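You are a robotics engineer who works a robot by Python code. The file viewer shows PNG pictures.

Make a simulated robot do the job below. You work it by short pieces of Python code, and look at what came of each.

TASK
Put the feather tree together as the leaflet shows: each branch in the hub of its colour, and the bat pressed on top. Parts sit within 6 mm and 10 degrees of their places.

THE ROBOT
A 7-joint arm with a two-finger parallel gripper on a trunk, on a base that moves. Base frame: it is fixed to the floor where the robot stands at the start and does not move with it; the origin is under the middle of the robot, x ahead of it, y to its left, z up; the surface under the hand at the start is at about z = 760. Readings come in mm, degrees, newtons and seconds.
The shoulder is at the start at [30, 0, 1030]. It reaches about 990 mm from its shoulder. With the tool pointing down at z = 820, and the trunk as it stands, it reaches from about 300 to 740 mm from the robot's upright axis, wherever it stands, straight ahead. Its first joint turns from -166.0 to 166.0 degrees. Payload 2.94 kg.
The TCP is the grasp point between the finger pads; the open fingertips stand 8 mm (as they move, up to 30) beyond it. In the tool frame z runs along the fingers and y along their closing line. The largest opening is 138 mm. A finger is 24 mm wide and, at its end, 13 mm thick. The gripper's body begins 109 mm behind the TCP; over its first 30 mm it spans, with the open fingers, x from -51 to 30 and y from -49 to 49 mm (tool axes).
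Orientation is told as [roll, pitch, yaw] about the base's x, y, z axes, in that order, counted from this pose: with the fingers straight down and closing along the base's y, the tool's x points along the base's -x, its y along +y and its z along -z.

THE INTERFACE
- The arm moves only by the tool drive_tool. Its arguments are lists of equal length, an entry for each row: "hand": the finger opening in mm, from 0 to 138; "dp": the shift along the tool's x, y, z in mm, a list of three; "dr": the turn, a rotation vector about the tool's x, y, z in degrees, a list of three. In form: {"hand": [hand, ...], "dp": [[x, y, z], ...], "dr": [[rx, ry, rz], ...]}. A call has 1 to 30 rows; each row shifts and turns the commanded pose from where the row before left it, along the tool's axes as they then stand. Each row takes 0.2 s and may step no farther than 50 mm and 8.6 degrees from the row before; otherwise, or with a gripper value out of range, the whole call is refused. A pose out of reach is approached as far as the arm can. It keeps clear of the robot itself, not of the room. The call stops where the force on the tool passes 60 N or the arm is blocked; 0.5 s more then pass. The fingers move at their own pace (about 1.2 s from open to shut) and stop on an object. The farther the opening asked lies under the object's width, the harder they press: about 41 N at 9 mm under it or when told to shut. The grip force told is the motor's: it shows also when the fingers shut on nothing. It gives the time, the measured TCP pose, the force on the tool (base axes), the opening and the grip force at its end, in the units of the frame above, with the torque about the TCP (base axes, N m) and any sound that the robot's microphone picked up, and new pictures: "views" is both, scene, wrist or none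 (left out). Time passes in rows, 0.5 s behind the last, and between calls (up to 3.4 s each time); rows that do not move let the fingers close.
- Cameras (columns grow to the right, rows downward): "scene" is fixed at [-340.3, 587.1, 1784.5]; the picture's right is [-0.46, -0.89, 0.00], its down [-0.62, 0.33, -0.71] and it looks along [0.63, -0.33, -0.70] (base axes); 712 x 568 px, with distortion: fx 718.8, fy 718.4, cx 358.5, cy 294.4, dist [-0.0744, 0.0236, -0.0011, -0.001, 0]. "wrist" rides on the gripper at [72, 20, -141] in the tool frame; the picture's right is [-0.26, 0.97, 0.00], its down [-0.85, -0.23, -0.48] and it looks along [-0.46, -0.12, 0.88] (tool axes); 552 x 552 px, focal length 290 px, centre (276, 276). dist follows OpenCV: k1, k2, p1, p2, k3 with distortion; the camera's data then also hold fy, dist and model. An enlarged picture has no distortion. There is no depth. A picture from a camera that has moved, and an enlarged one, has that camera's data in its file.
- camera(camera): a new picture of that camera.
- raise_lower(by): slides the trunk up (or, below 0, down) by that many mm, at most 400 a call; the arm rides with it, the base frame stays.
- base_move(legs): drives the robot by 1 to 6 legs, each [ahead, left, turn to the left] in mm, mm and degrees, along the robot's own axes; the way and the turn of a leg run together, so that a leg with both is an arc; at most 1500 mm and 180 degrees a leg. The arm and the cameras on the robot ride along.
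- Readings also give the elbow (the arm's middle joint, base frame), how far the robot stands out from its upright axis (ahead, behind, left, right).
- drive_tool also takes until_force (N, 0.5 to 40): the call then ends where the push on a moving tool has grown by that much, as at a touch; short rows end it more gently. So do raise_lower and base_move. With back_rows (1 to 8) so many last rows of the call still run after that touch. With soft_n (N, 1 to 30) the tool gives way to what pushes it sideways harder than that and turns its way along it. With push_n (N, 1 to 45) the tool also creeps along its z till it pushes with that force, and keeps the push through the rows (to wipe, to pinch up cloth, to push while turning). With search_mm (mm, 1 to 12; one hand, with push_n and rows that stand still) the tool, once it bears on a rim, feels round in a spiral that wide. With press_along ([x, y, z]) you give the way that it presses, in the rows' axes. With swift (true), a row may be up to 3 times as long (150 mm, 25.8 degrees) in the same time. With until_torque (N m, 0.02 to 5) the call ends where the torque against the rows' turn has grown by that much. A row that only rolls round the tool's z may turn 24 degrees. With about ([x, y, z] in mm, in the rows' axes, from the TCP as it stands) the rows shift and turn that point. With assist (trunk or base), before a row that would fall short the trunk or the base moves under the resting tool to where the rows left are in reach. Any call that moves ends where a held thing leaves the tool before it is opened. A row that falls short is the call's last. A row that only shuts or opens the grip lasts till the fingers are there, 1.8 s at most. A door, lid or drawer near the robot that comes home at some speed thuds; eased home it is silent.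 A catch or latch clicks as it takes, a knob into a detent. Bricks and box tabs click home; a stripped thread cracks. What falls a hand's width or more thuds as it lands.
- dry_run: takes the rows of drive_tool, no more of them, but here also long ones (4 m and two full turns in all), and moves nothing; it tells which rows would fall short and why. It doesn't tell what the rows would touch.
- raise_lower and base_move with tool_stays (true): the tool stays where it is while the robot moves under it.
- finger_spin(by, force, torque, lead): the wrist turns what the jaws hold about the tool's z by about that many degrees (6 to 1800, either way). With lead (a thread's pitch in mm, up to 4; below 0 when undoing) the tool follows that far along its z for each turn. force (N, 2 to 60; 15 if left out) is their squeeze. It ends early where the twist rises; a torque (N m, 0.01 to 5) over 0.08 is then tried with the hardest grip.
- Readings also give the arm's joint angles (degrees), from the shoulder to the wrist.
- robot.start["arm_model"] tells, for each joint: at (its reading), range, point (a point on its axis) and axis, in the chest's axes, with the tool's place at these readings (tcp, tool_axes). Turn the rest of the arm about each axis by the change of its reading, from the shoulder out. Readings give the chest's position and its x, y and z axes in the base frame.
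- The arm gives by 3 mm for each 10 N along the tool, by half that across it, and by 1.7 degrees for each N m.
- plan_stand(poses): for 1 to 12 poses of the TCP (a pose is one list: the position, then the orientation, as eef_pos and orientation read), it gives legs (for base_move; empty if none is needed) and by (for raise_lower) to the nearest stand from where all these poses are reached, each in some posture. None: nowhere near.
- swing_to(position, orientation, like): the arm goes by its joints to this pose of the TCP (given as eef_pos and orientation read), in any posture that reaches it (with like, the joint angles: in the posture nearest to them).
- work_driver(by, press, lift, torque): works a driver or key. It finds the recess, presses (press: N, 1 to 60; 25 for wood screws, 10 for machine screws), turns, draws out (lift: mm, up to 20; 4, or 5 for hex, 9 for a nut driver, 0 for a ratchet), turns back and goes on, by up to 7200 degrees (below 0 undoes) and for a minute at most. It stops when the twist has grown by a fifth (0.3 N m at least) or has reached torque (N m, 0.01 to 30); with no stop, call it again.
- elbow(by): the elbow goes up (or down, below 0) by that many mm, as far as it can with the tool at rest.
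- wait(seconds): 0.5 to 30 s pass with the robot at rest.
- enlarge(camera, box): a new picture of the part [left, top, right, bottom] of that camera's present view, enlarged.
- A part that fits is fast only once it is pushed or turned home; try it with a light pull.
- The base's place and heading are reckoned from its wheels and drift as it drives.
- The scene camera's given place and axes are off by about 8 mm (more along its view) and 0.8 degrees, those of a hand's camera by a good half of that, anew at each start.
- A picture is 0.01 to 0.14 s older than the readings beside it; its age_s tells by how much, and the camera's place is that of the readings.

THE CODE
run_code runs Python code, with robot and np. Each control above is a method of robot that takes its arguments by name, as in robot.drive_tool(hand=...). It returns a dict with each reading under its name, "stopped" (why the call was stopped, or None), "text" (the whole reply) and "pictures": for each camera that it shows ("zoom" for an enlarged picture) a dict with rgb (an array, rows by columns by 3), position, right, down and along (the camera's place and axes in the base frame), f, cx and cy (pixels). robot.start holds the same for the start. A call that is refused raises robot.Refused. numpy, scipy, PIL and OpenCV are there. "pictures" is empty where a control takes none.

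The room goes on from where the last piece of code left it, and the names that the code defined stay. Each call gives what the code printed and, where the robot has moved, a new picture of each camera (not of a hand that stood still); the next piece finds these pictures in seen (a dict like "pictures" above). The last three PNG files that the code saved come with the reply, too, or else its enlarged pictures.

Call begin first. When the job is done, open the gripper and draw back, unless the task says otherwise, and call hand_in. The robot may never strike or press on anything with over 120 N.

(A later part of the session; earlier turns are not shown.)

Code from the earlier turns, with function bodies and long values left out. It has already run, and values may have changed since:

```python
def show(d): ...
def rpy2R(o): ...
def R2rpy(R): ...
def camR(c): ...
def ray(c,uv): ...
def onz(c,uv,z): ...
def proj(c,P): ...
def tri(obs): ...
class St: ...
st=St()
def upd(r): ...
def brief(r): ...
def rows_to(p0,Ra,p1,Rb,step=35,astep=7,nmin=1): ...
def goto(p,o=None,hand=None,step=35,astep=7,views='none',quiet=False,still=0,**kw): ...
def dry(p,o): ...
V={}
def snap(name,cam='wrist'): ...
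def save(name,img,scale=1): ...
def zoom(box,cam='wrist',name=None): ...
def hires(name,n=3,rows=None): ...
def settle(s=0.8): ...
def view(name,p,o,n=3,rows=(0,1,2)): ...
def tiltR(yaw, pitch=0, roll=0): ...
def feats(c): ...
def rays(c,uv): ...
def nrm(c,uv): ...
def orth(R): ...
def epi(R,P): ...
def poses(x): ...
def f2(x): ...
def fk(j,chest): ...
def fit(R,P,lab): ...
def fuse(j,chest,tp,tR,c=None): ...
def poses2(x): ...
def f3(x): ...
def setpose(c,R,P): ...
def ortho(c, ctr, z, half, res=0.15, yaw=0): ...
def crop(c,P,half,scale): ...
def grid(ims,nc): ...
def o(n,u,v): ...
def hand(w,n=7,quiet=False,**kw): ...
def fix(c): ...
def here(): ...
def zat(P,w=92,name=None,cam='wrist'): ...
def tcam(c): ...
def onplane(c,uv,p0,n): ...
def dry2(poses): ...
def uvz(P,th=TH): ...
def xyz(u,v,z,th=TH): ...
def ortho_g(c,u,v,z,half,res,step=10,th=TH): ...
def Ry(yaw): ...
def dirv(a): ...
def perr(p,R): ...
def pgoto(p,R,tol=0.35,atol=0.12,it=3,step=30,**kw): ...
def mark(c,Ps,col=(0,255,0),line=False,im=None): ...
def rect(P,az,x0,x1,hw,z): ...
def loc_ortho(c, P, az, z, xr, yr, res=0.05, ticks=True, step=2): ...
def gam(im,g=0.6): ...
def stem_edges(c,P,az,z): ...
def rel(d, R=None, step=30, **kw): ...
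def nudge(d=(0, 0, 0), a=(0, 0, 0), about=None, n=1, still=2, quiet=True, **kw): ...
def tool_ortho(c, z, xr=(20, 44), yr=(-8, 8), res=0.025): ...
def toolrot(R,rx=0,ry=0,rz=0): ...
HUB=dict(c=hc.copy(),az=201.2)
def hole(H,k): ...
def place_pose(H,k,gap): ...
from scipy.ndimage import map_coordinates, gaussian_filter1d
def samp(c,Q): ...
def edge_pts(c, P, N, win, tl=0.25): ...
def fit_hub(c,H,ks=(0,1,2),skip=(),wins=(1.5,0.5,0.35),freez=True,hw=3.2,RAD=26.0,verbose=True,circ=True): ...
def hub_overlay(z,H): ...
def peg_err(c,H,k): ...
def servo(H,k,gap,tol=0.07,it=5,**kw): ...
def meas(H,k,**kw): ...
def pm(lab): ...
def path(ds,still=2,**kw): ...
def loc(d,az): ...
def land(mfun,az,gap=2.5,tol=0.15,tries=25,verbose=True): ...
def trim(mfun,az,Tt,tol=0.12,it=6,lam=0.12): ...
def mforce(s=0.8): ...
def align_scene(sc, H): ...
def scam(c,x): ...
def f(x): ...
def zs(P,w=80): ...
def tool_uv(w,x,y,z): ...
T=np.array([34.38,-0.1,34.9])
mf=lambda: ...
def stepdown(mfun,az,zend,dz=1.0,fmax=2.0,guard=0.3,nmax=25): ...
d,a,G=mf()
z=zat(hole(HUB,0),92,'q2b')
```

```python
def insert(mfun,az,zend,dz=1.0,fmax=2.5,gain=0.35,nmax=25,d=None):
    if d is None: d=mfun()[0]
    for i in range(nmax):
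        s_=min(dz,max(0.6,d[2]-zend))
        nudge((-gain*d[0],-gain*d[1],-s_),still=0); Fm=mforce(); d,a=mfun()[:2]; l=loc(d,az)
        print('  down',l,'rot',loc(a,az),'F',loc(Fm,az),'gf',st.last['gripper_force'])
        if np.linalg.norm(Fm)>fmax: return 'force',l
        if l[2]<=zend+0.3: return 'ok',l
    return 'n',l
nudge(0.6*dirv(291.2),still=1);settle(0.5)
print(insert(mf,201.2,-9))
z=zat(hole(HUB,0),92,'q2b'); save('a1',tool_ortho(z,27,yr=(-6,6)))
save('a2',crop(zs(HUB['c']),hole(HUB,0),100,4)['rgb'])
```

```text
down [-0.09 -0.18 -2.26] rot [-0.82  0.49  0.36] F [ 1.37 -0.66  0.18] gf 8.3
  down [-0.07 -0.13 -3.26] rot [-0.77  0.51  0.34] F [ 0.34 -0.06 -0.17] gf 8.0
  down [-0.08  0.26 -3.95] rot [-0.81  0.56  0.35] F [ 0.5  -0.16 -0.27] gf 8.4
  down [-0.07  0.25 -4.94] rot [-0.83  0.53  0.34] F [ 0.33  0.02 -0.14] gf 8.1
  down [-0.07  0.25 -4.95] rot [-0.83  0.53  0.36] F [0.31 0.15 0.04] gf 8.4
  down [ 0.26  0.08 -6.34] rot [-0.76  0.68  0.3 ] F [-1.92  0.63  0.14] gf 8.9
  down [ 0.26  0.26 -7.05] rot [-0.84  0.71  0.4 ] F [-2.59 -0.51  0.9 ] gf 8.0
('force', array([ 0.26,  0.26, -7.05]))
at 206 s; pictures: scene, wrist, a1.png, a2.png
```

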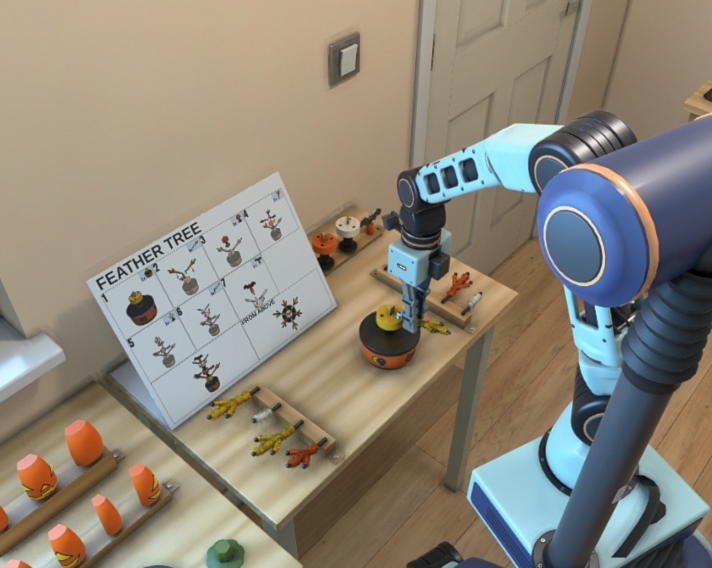

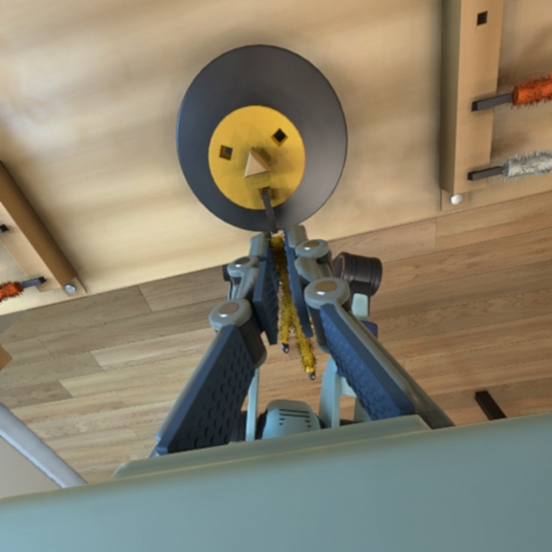

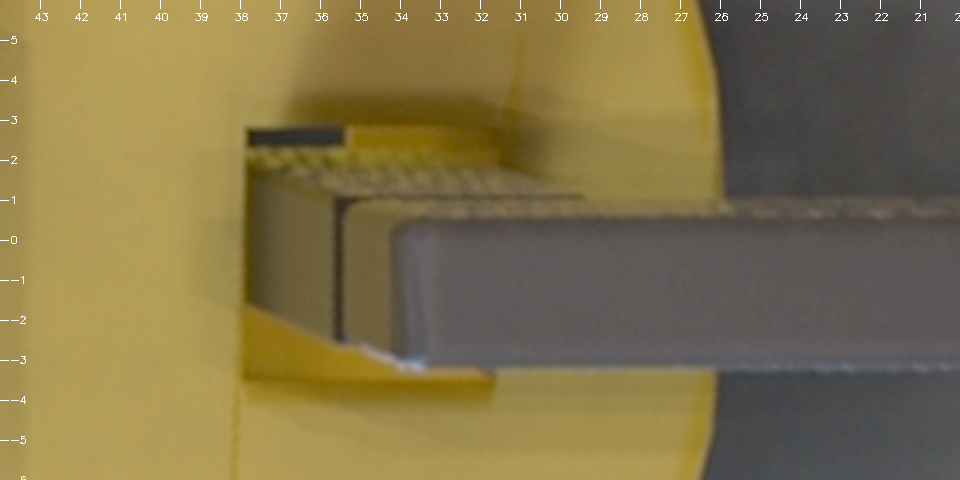

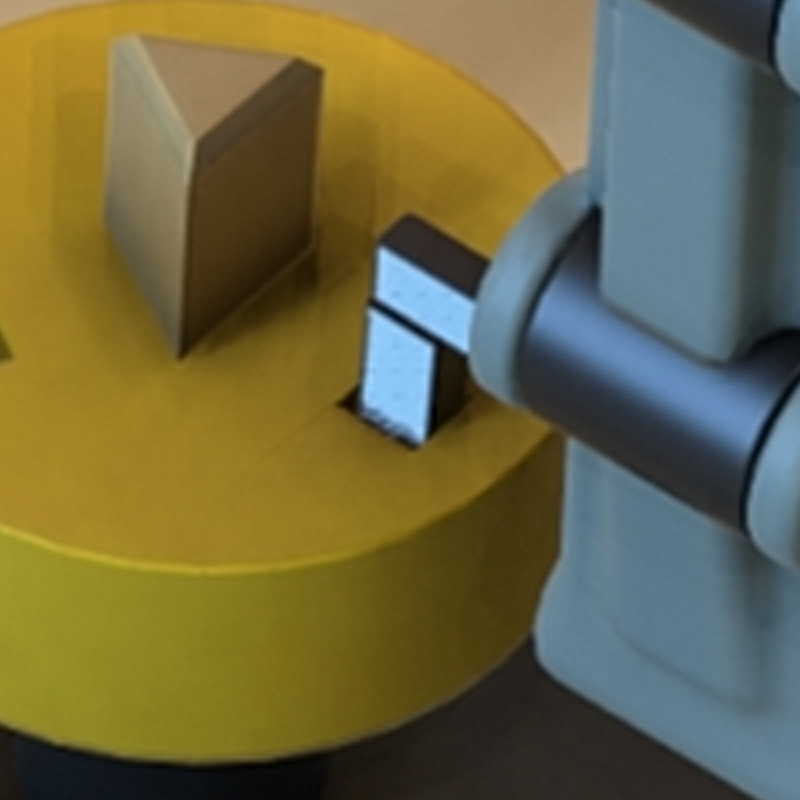

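```python
def insert(mfun,az,zend,dz=1.0,fz=2.5,fs=7,gain=0.3,kf=0.12,nmax=25):
    d=mfun()[0]; Fm=mforce(0.5)
    for i in range(nmax):
        s_=min(dz,max(0.6,d[2]-zend)); c=-gain*d[:2]*(d[2]>-2)+kf*Fm[:2]*(np.hypot(*Fm[:2])>0.7)
        nudge((c[0],c[1],-s_),still=0); Fm=mforce(); d,a=mfun()[:2]; l=loc(d,az)
        print('  down',l,'rot',loc(a,az),'F',loc(Fm,az),'gf',st.last['gripper_force'])
        if Fm[2]>fz or np.hypot(*Fm[:2])>fs: return 'force',l
        if l[2]<=zend+0.3: return 'ok',l
    return 'n',l
print(insert(mf,201.2,-15.5))
z=zat(hole(HUB,0),92,'q2b'); save('a1',tool_ortho(z,20,yr=(-6,6)))
save('a2',crop(zs(HUB['c']),hole(HUB,0),100,4)['rgb'])
```

```text
down [ 0.23  0.2  -8.58] rot [-0.83  0.54  0.37] F [-0.34 -0.15  0.39] gf 8.1
  down [ 0.22  0.17 -9.74] rot [-0.82  0.49  0.32] F [-0.46  0.18  0.34] gf 8.1
  down [ -0.09   0.67 -11.19] rot [-0.85  0.37  0.35] F [ 2.14 -1.08 -0.01] gf 8.5
  down [ -0.1    0.51 -11.78] rot [-0.76  0.38  0.26] F [3.07 0.32 0.84] gf 8.3
  down [ -0.08   0.52 -13.67] rot [-0.79  0.54  0.3 ] F [1.63 0.04 0.31] gf 8.1
  down [ -0.07   0.49 -14.74] rot [-0.83  0.56  0.35] F [ 0.21 -0.07 -0.27] gf 8.4
  down [ -0.07   0.49 -14.7 ] rot [-0.83  0.56  0.33] F [0.18 0.37 0.22] gf 8.5
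  down [ -0.05   0.52 -15.3 ] rot [-0.81  0.51  0.35] F [-0.06 -0.23  1.07] gf 8.1
('ok', array([ -0.05,   0.52, -15.3 ]))
at 216 s; pictures: scene, wrist, a1.png, a2.png
```

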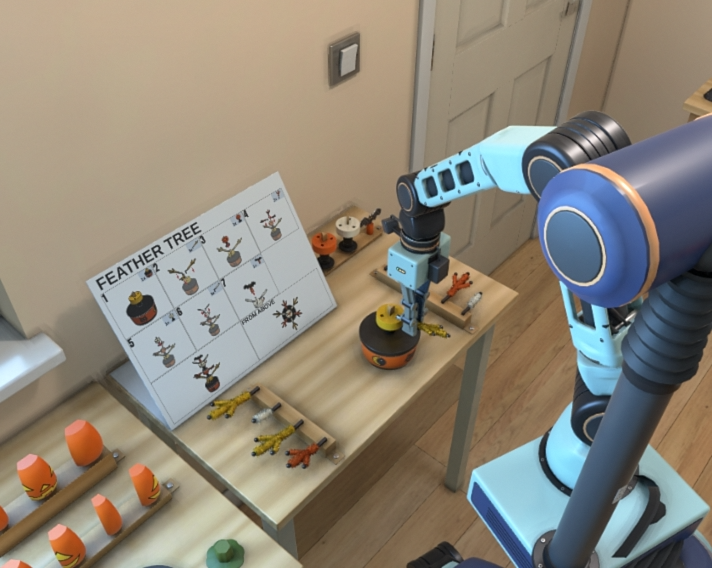

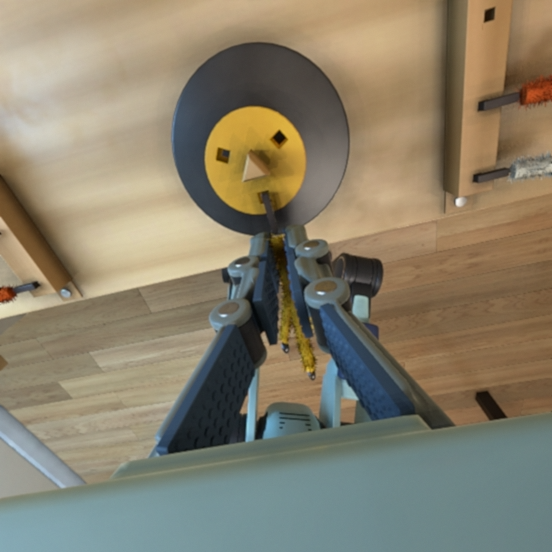

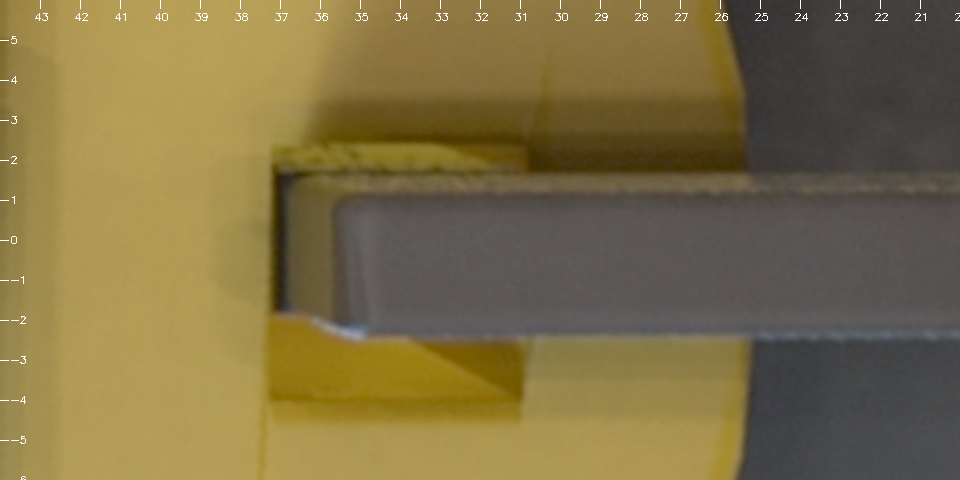

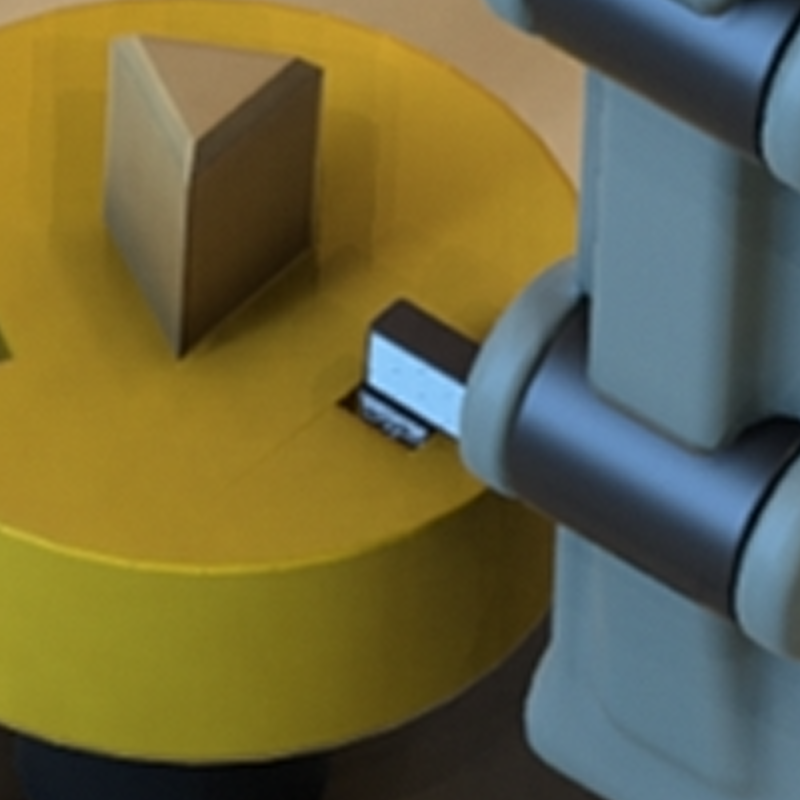

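```python
hand(14,4); hand(32,5)
z=zat(hole(HUB,0),92,'q2b'); save('a1',tool_ortho(z,20,yr=(-6,6)))
r=nudge((0,0,50),n=5,until_force=5,quiet=False); settle()
z=zat(HUB['c'],110); G=fit_hub(z,HUB)
save('a2',zs(HUB['c']+[-25,0,0])['rgb'],1.3)
```

```text
t 217.2 pos [407.6, 78.9, 884.7] ori [-0.8, -0.7, -158.5] F [0.8, -0.1, -0.5] T [0.01, 0.0, 0.0] open 14.2 gf 0.2 stopped None
   > mean force: [0.02, 0.05, 0.08]
   > joints allow a turn about the tool's z of: [60.0, -350.0]
t 218.6 pos [407.6, 78.9, 884.7] ori [-0.8, -0.7, -158.5] F [0.0, -0.8, -0.7] T [0.03, -0.05, 0.0] open 32.0 gf 0.2 stopped None
   > mean force: [0.41, -0.24, -0.14]
   > joints allow a turn about the tool's z of: [60.0, -350.0]
t 221.2 pos [408.2, 79.1, 936.2] ori [-0.8, -0.7, -158.5] F [0.1, -0.2, 0.7] T [0.01, -0.04, -0.01] open 32.0 gf 0.0 stopped None
   > mean force: [0.01, 0.23, 0.03]
   > joints allow a turn about the tool's z of: [10.0, -340.0]
hub [454.9   98.36 865.37] 201.02 dh,dR [-0.02 -0.01] med 0.012
at 222 s; pictures: scene, wrist, a1.png, a2.png
```

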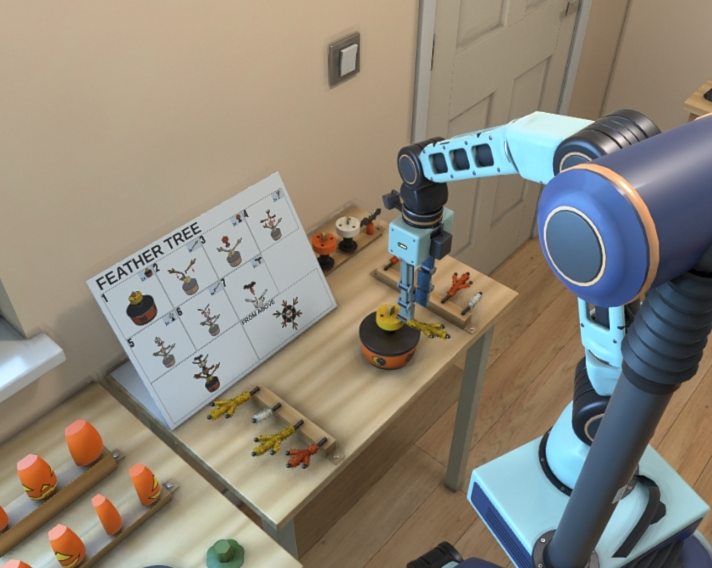

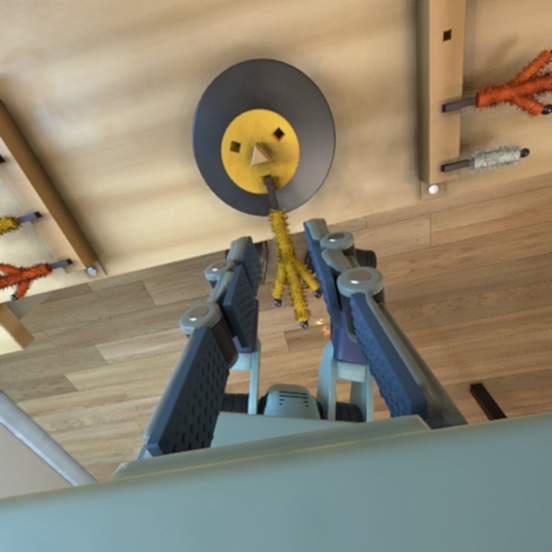

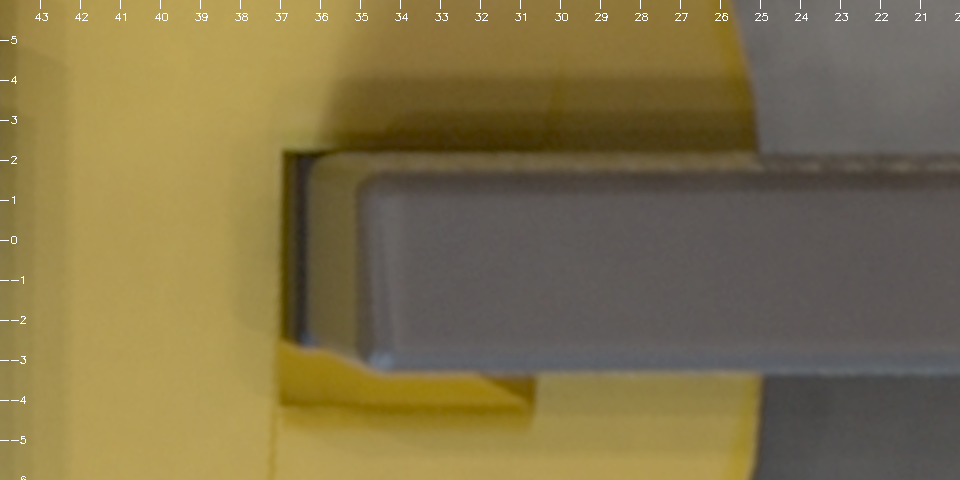

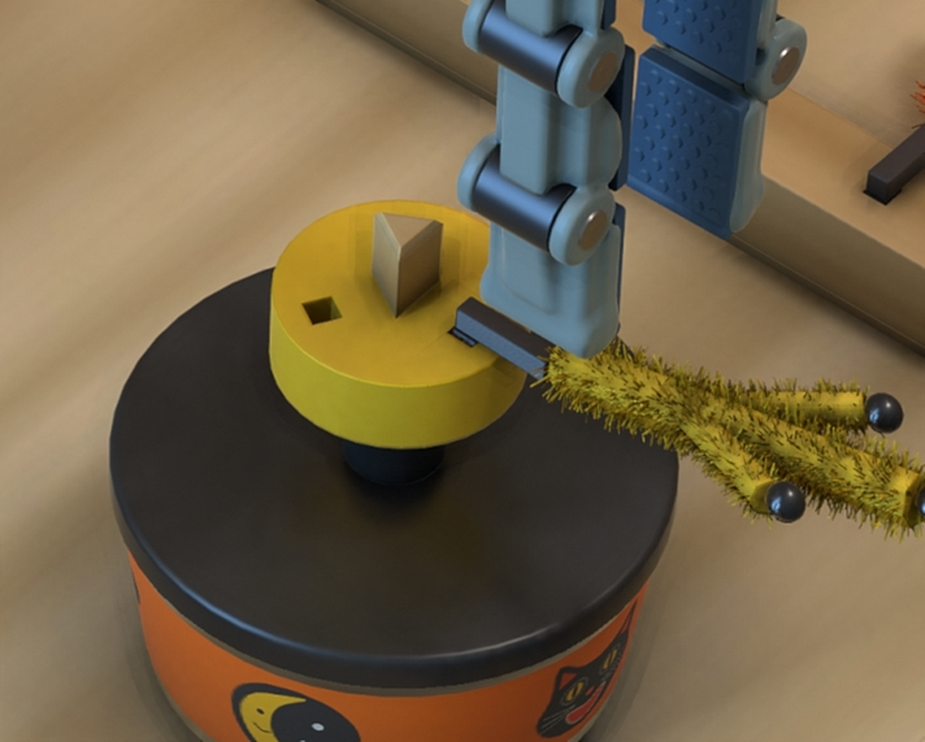

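```python
settle(3)
z=zat(hole(HUB,0),92); G=fit_hub(z,HUB,ks=(1,2))
save('a1',gam(loc_ortho(z,hole(G,0),201.2,871,(-8,40),(-12,12))[0]))
z=zat(hole(HUB,0)+dirv(201.2)*60,138); save('a2',loc_ortho(z,hole(G,0),201.2,889,(20,130),(-30,30),res=.12,step=10)[0])
```

```text
hub [454.39  98.77 862.14] 200.56 dh,dR [0.04 0.14] med 0.014
at 225 s; pictures: scene, wrist, a1.png, a2.png
```

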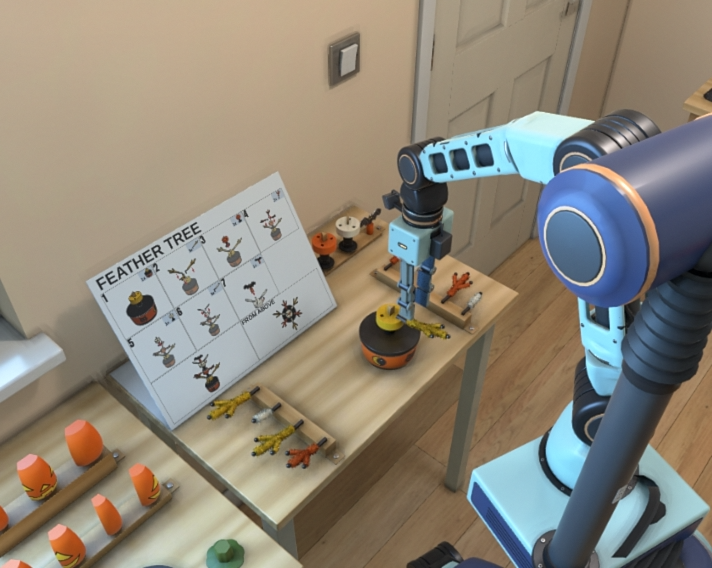

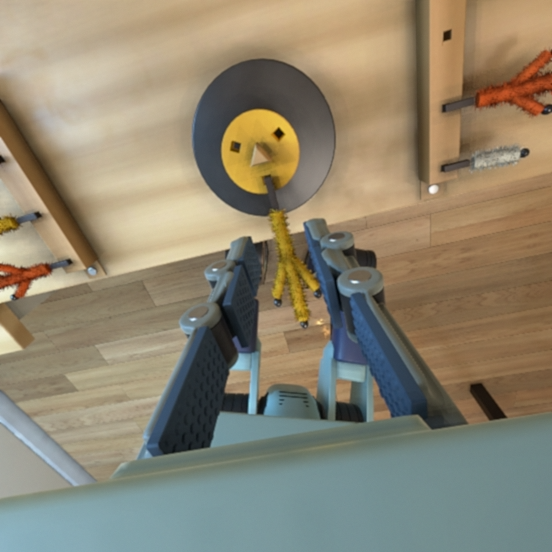

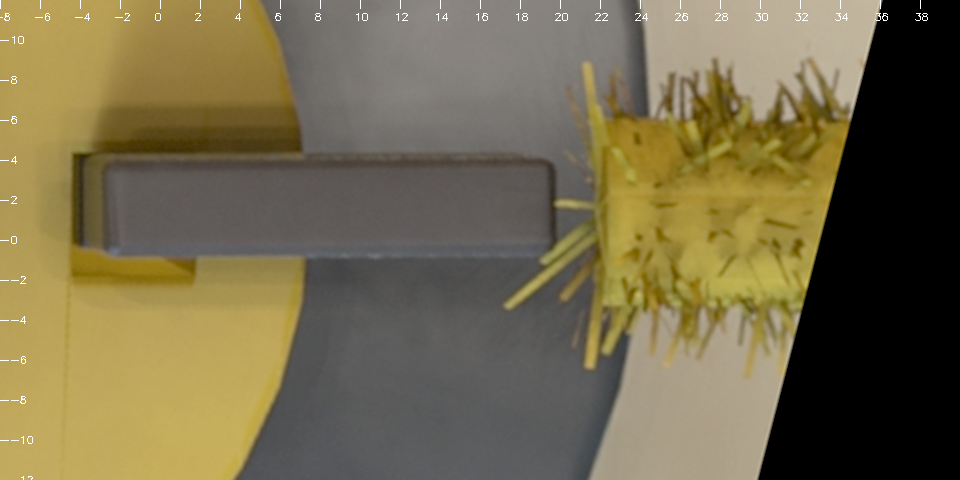

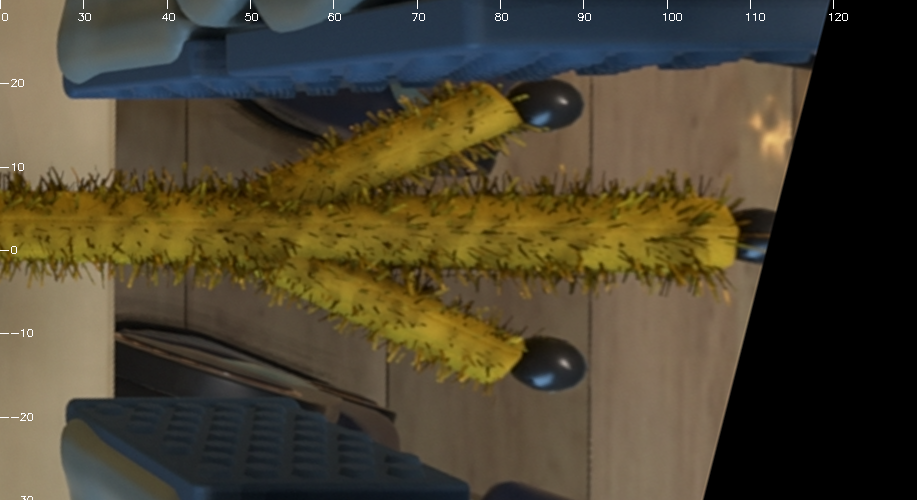

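```python
def width(G):
    z=zat(hole(HUB,0),92); im,xs,ys=loc_ortho(z,hole(G,0),201.2,871,(10,18),(-8,10),res=0.02,ticks=False)
    pr=im.astype(float).mean(1); g=np.linalg.norm(gaussian_filter1d(pr,3,axis=0,order=1),axis=1)
    from scipy.signal import find_peaks
    pk,_=find_peaks(g,height=g.max()*0.25); return ys[pk]
print(width(G))
for i in range(2):
    settle(30); print(st.last['time'],width(G))
z=zat(hole(HUB,0),92); save('a1',gam(loc_ortho(z,hole(G,0),201.2,871,(-8,40),(-12,12))[0]))
```

```text
[ 4.37  4.03  3.63 -0.27 -0.63 -0.87]
255.0 [ 4.37  4.03  3.63 -0.29 -0.63 -0.89]
285.0 [ 4.37  4.03  3.63 -0.27 -0.63 -0.89]
at 285 s; pictures: scene, wrist, a1.png
```

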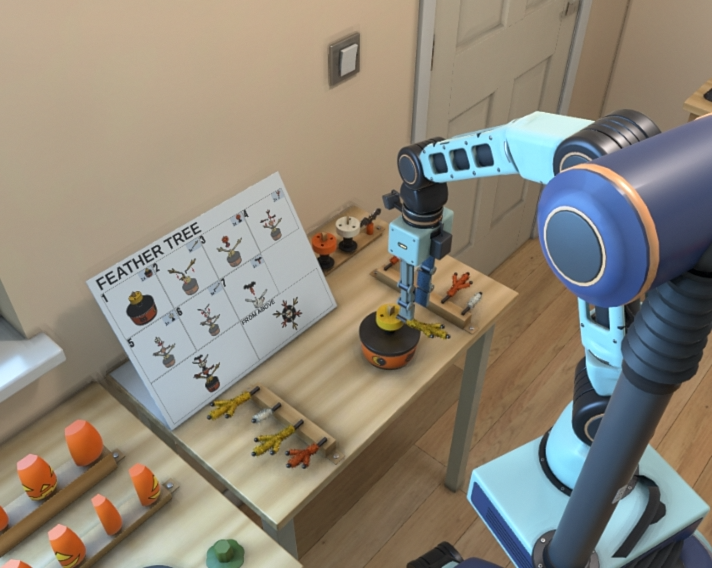

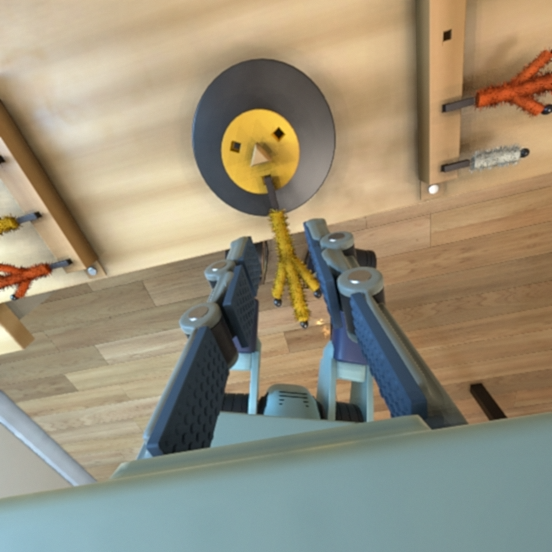

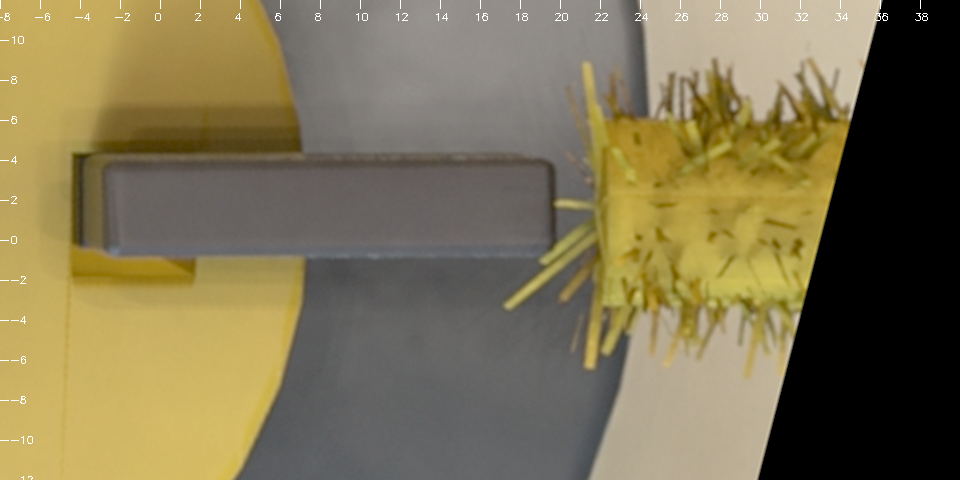

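```python
def yawnow(): 
    return R2rpy(st.R)[2]
st.yaw=-158.5
def travel(p,yaw,z=None,pit=0,step=30,astep=6):
    # go at height z, turning the yaw the unwrapped way
    here(); p=np.array(p,float); z=max(st.p[2],p[2]) if z is None else z
    if z-st.p[2]>2:
        r=goto([st.p[0],st.p[1],z],step=20,quiet=True)
        if r['stopped']: raise Exception('stopped')
    y0=st.yaw; p0=st.p.copy(); n=int(max(1,np.ceil(abs(yaw-y0)/100))); pp,RR=st.p.copy(),st.R.copy(); dp=[];dr=[]
    for i in range(1,n+1):
        q=p0+(np.array([p[0],p[1],z])-p0)*i/n; Rq=toolrot(Ry(y0+(yaw-y0)*i/n),ry=pit*i/n)
        a,b=rows_to(pp,RR,q,Rq,step,astep);dp+=a;dr+=b;pp,RR=q,Rq
    while dp:
        a,b=dp[:30],dr[:30];dp,dr=dp[30:],dr[30:]
        r=upd(robot.drive_tool(hand=[st.hand]*len(a),dp=a,dr=b))
        if r['stopped']: brief(r); raise Exception('stopped')
    st.yaw=yaw; settle(0.8); here()
    pgoto(p,toolrot(Ry(yaw),ry=pit),it=1,step=20)
RZ=785.8
def see_stem(peg,az,name='st'):
    z=zat(peg+dirv(az)*12,92,name)
    e,xb,xe=stem_edges(z,peg,az,RZ+5.7)
    im,xs,ys=loc_ortho(z,peg,az,RZ,(-7,2),(-6,6),ticks=False)
    f=im[...,0].astype(float); pr=f[np.abs(ys-e.mean())<1.5].mean(0); g=gaussian_filter1d(pr,2,order=1); xh=xs[np.argmin(g)]
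    # camera-side silhouette is the stem's lower edge
    lat=e[:,1].mean()+2.95; dyaw=np.degrees((e[1].mean()-e[0].mean())/10)
    new=peg+dirv(az)*(xh+3.2)+dirv(az+90)*lat
    t=z['tR'].T@(new-z['tp']); print('stem',e.ravel(),'hole back',round(xh,2),'dyaw',round(dyaw,2),'hole in tool',t)
    return new,t
def approach(peg,az,GO,zt=990,pre=True):
    travel([*(peg+dirv(az)*GO)[:2],850],az,z=zt)
    peg,t=see_stem(peg,az)
    save('a1',gam(loc_ortho(V['st'],peg,az,RZ,(-8,40),(-12,12))[0]))
    return peg
peg=xyz(453.6,174,RZ); az=110.9; GO=34
peg=approach(peg,az,GO)
```

```text
pgoto it 0 err [ 1.7  -2.34  0.01] [-0.12 -0.02  0.07] F [0.2, 0.6, -0.9] j [-48.8, 27.7, -0.3, 104.7, 0.3, 47.5, -62.5]
stem [ 2.53 -3.22  2.58 -3.17] hole back -4.38 dyaw 0.29 hole in tool [38.1  -1.03 64.12]
at 300 s; pictures: scene, wrist, a1.png
```

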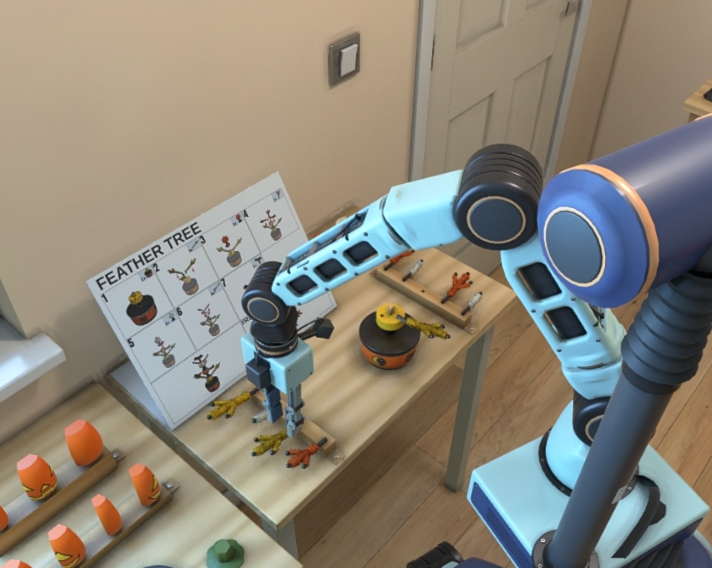

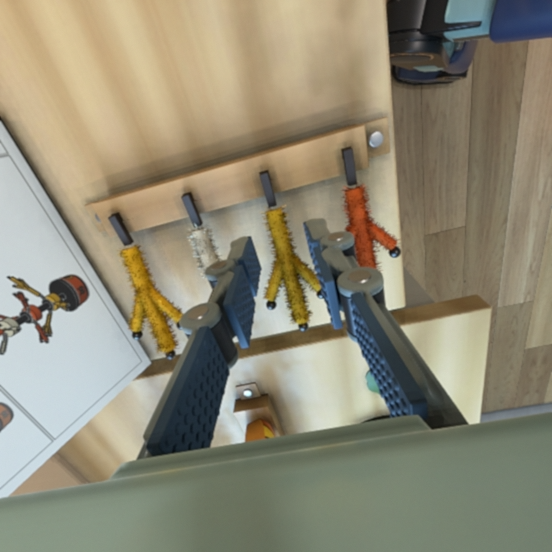

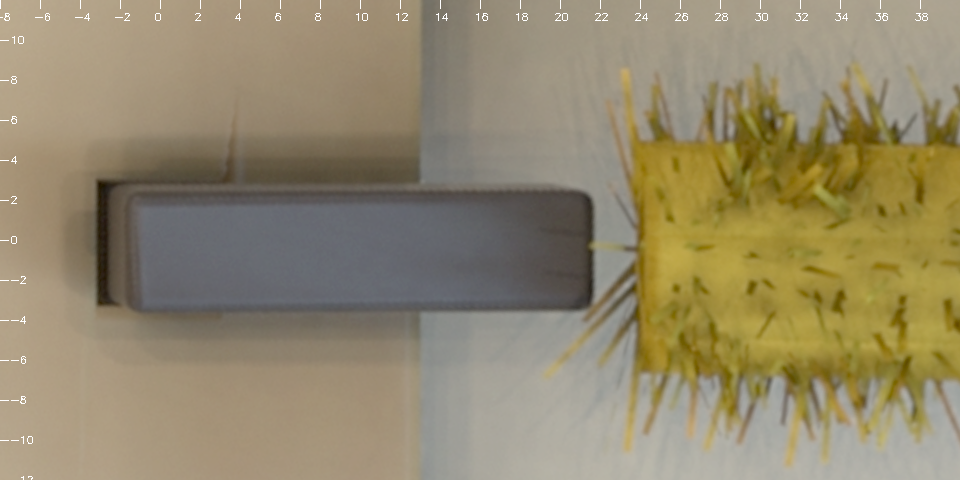

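```python
def descend(peg,az,GO):
    tg=np.array([*(peg+dirv(az)*GO)[:2],806.5])
    pgoto(tg+[0,0,25],Ry(az),it=1,step=10)
    r=goto(tg,Ry(az),step=8,until_force=5,quiet=True)
    if r['stopped']: raise Exception('stopped')
    settle()
    for i in range(5):
        peg,t=see_stem(peg,az)
        if abs(t[1])<0.3 and abs(t[0]-GO)<0.9 or i==4: break
        e=st.R@np.array([t[0]-GO,t[1],0]); nudge(e*0.8,still=1); settle(0.6)
    return peg,t
peg,t=descend(peg,az,GO)
for w in (16,13,12,11):
    r=hand(w,5,quiet=True); settle(1.0); r=st.last
    z=zat(peg+dirv(az)*12,92); e=stem_edges(z,peg,az,RZ+5.7)[0]
    print(w,'open',r['opening'],'gf',r['gripper_force'],'stem w',e[:,0]-e[:,1],e.mean(),r['mean force'])
save('a1',gam(loc_ortho(z,peg,az,RZ,(-8,40),(-12,12))[0]))
```

```text
pgoto it 0 err [-0.43 -0.29  0.05] [-0.14 -0.    0.06] F [-0.5, -0.3, 0.3] j [-48.2, 29.5, -0.2, 105.5, 0.2, 44.9, -63.0]
stem [ 2.98 -3.32  3.68 -4.32] hole back -2.68 dyaw -0.86 hole in tool [32.74 -1.74 20.74]
stem [ 3.78 -2.52  4.48 -2.97] hole back -3.43 dyaw 0.72 hole in tool [34.   -0.04 20.18]
16 open 16.0 gf 0.0 stem w [6.95 5.85] 0.5750000000000265 [-0.12, -0.01, 0.02]
13 open 13.5 gf 0.6 stem w [6.6  5.45] 0.18750000000002776 [-0.37, -0.81, 0.34]
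12 open 12.7 gf 1.2 stem w [6.35 5.2 ] -0.08749999999997127 [-0.57, -0.14, 0.11]
11 open 11.5 gf 1.5 stem w [6.1 5. ] -0.02499999999997171 [-0.78, 0.11, -0.27]
at 314 s; pictures: scene, wrist, a1.png
```

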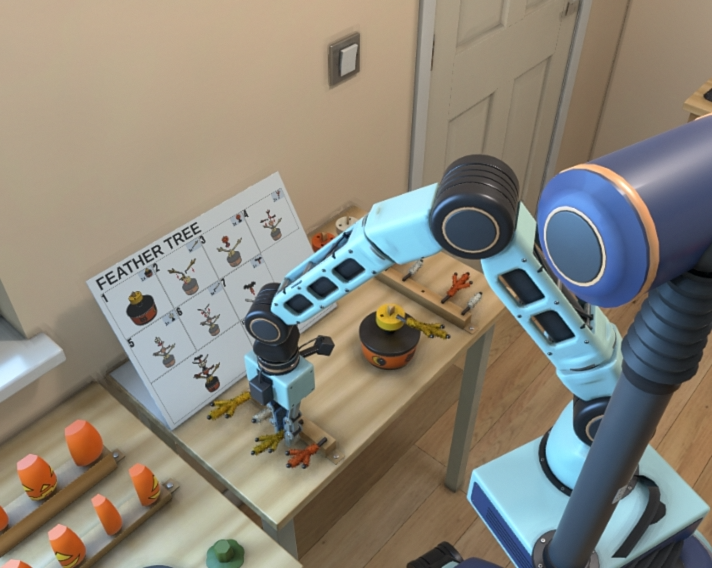

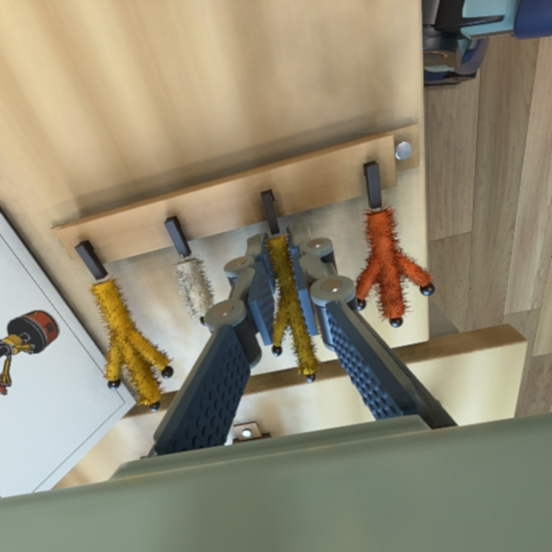

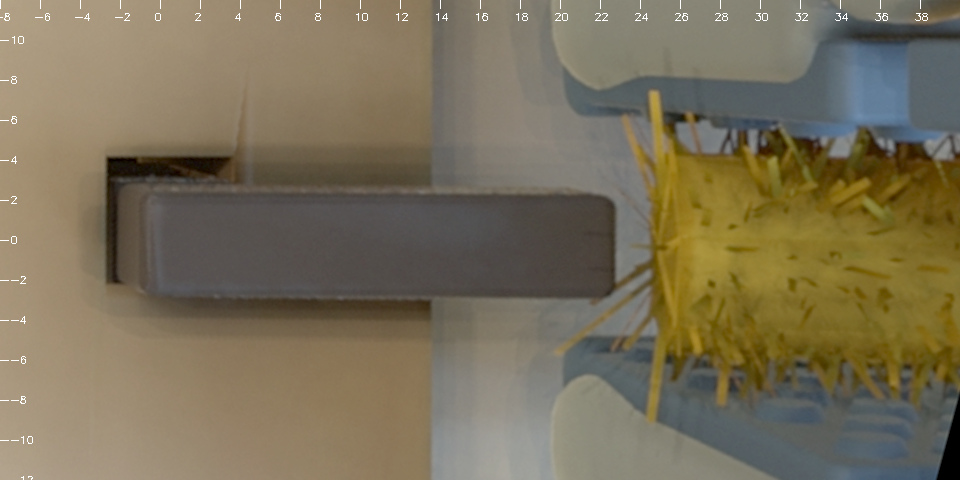

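```python
def edges_y(z,peg,az,zz,x0,x1,yr=(-7,7),thr=0.3):
    from scipy.signal import find_peaks
    im,xs,ys=loc_ortho(z,peg,az,zz,(x0,x1),yr,res=0.02,ticks=False)
    pr=im.astype(float).mean(1); g=np.linalg.norm(gaussian_filter1d(pr,3,axis=0,order=1),axis=1)
    pk,_=find_peaks(g,height=g.max()*thr); return [(round(float(ys[i]),2),round(float(g[i]),1)) for i in pk]
print('before',edges_y(V['st'],peg,az,RZ+5.7,15,19))
r=hand(18,5,quiet=True); settle(2.0)
z=zat(peg+dirv(az)*12,92); print('after',edges_y(z,peg,az,RZ+5.7,15,19))
save('a1',np.vstack([gam(loc_ortho(V['st'],peg,az,RZ,(-8,40),(-12,12))[0]),gam(loc_ortho(z,peg,az,RZ,(-8,40),(-12,12))[0])]))
```

```text
before [(4.63, 3.8), (4.33, 5.9), (-1.61, 8.4)]
after [(3.75, 2.8), (3.41, 5.7), (-2.13, 5.5)]
at 317 s; pictures: scene, wrist, a1.png
```

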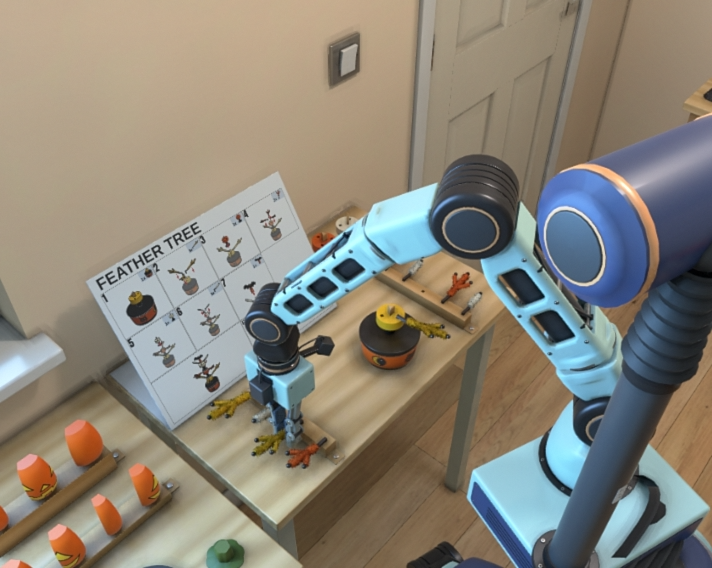

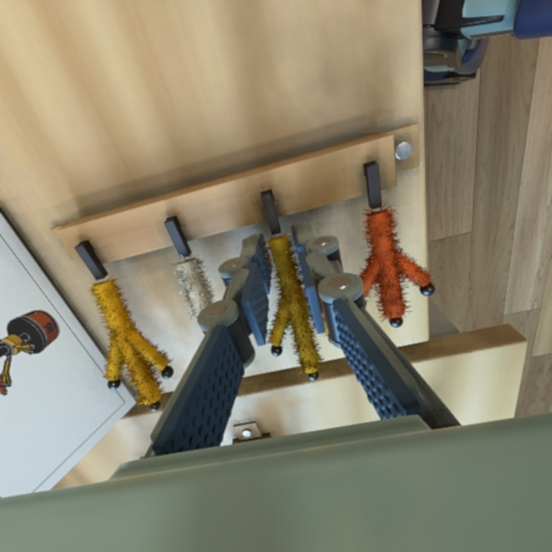

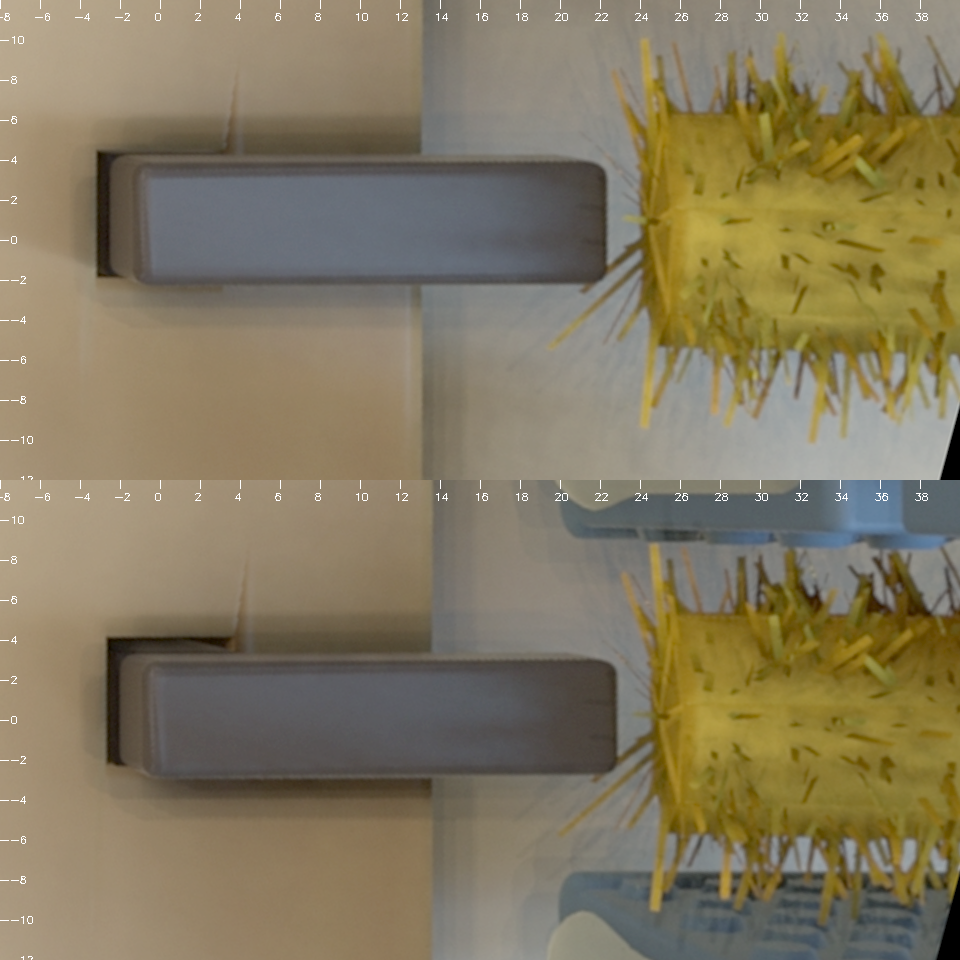

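```python
def see_stem(peg,az,name='st'):
    z=zat(peg+dirv(az)*12,92,name)
    im,xs,ys=loc_ortho(z,peg,az,RZ,(-8,2),(-7,7),res=0.02,ticks=False)
    f=im[...,0].astype(float)
    pr=f[np.abs(ys)<1.0].mean(0); g=gaussian_filter1d(pr,3,order=1); xh=xs[np.argmin(g)]
    pr=f[:,(xs>xh+0.15)&(xs<xh+0.4)].mean(1); g=gaussian_filter1d(pr,3,order=1); y1,y2=ys[np.argmin(g)],ys[np.argmax(g)]
    lat=(y1+y2)/2
    if abs(y1-y2-6.35)>0.5: print('  odd hole width',y1,y2); lat=y1-3.2
    new=peg+dirv(az)*(xh+3.2)+dirv(az+90)*lat
    t=z['tR'].T@(new-z['tp']); print('hole back %.2f sides %.2f %.2f'%(xh,y1,y2),'hole in tool',t)
    return new,t
def centre(peg,az,GO):
    for i in range(5):
        peg,t=see_stem(peg,az)
        if abs(t[1])<0.4 and abs(t[0]-GO)<0.9 or i==4: break
        e=st.R@np.array([t[0]-GO,t[1],0]); nudge(e*0.8,still=1); settle(0.6)
    return peg,t
def grip_lift(peg,az,t,w=9.5):
    global T
    hand(16,4,quiet=True) if st.hand>20 else None
    hand(w,5,quiet=True); r=settle(1.0); print('open',r['opening'],'gf',r['gripper_force'],'F',r['mean force'])
    z=zat(st.p+st.R@[25,0,22],92,'g0'); a=tool_ortho(z,t[2],xr=(18,42),yr=(-6,6))
    r=nudge((0,0,20),n=10,until_force=3,still=0,quiet=False)
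    if not r['stopped']: r=nudge((0,0,12),n=2,still=0)
    settle(); z=zat(st.p+st.R@[25,0,22],92,'g1')
    T=t+[0.17,0,14.3]
    save('a1',np.vstack([a,tool_ortho(z,t[2],xr=(18,42),yr=(-6,6))])); save('a2',tool_ortho(z,T[2],xr=(18,42),yr=(-6,6)))
    save('a3',zs(st.p+st.R@[15,0,25])['rgb']); print('T',T,'open',st.last['opening'],'gf',st.last['gripper_force'])
peg,t=centre(peg+dirv(az+90)*1,az,GO)
grip_lift(peg,az,t)
```

```text
hole back -2.69 sides 3.15 -3.21 hole in tool [34.    0.75 20.43]
hole back -3.21 sides 3.19 -3.17 hole in tool [34.01  0.76 20.43]
hole back -3.35 sides 3.03 -3.29 hole in tool [34.22 -0.64 19.91]
hole back -3.47 sides 3.15 -3.19 hole in tool [33.62  0.44 20.42]
hole back -3.19 sides 3.19 -3.15 hole in tool [33.62  0.44 20.42]
open 10.0 gf 2.8 F [0.07, -0.17, -0.08]
t 326.8 pos [349.9, 355.5, 824.3] ori [0.3, -0.1, 110.8] F [-0.4, 0.2, -0.3] T [0.04, 0.02, 0.0] open 11.3 gf 6.6 stopped None
   > joints allow a turn about the tool's z of: [280.0, -160.0]
T [33.79  0.44 34.72] open 10.0 gf 3.2
at 328 s; pictures: scene, wrist, a1.png, a2.png, a3.png
```

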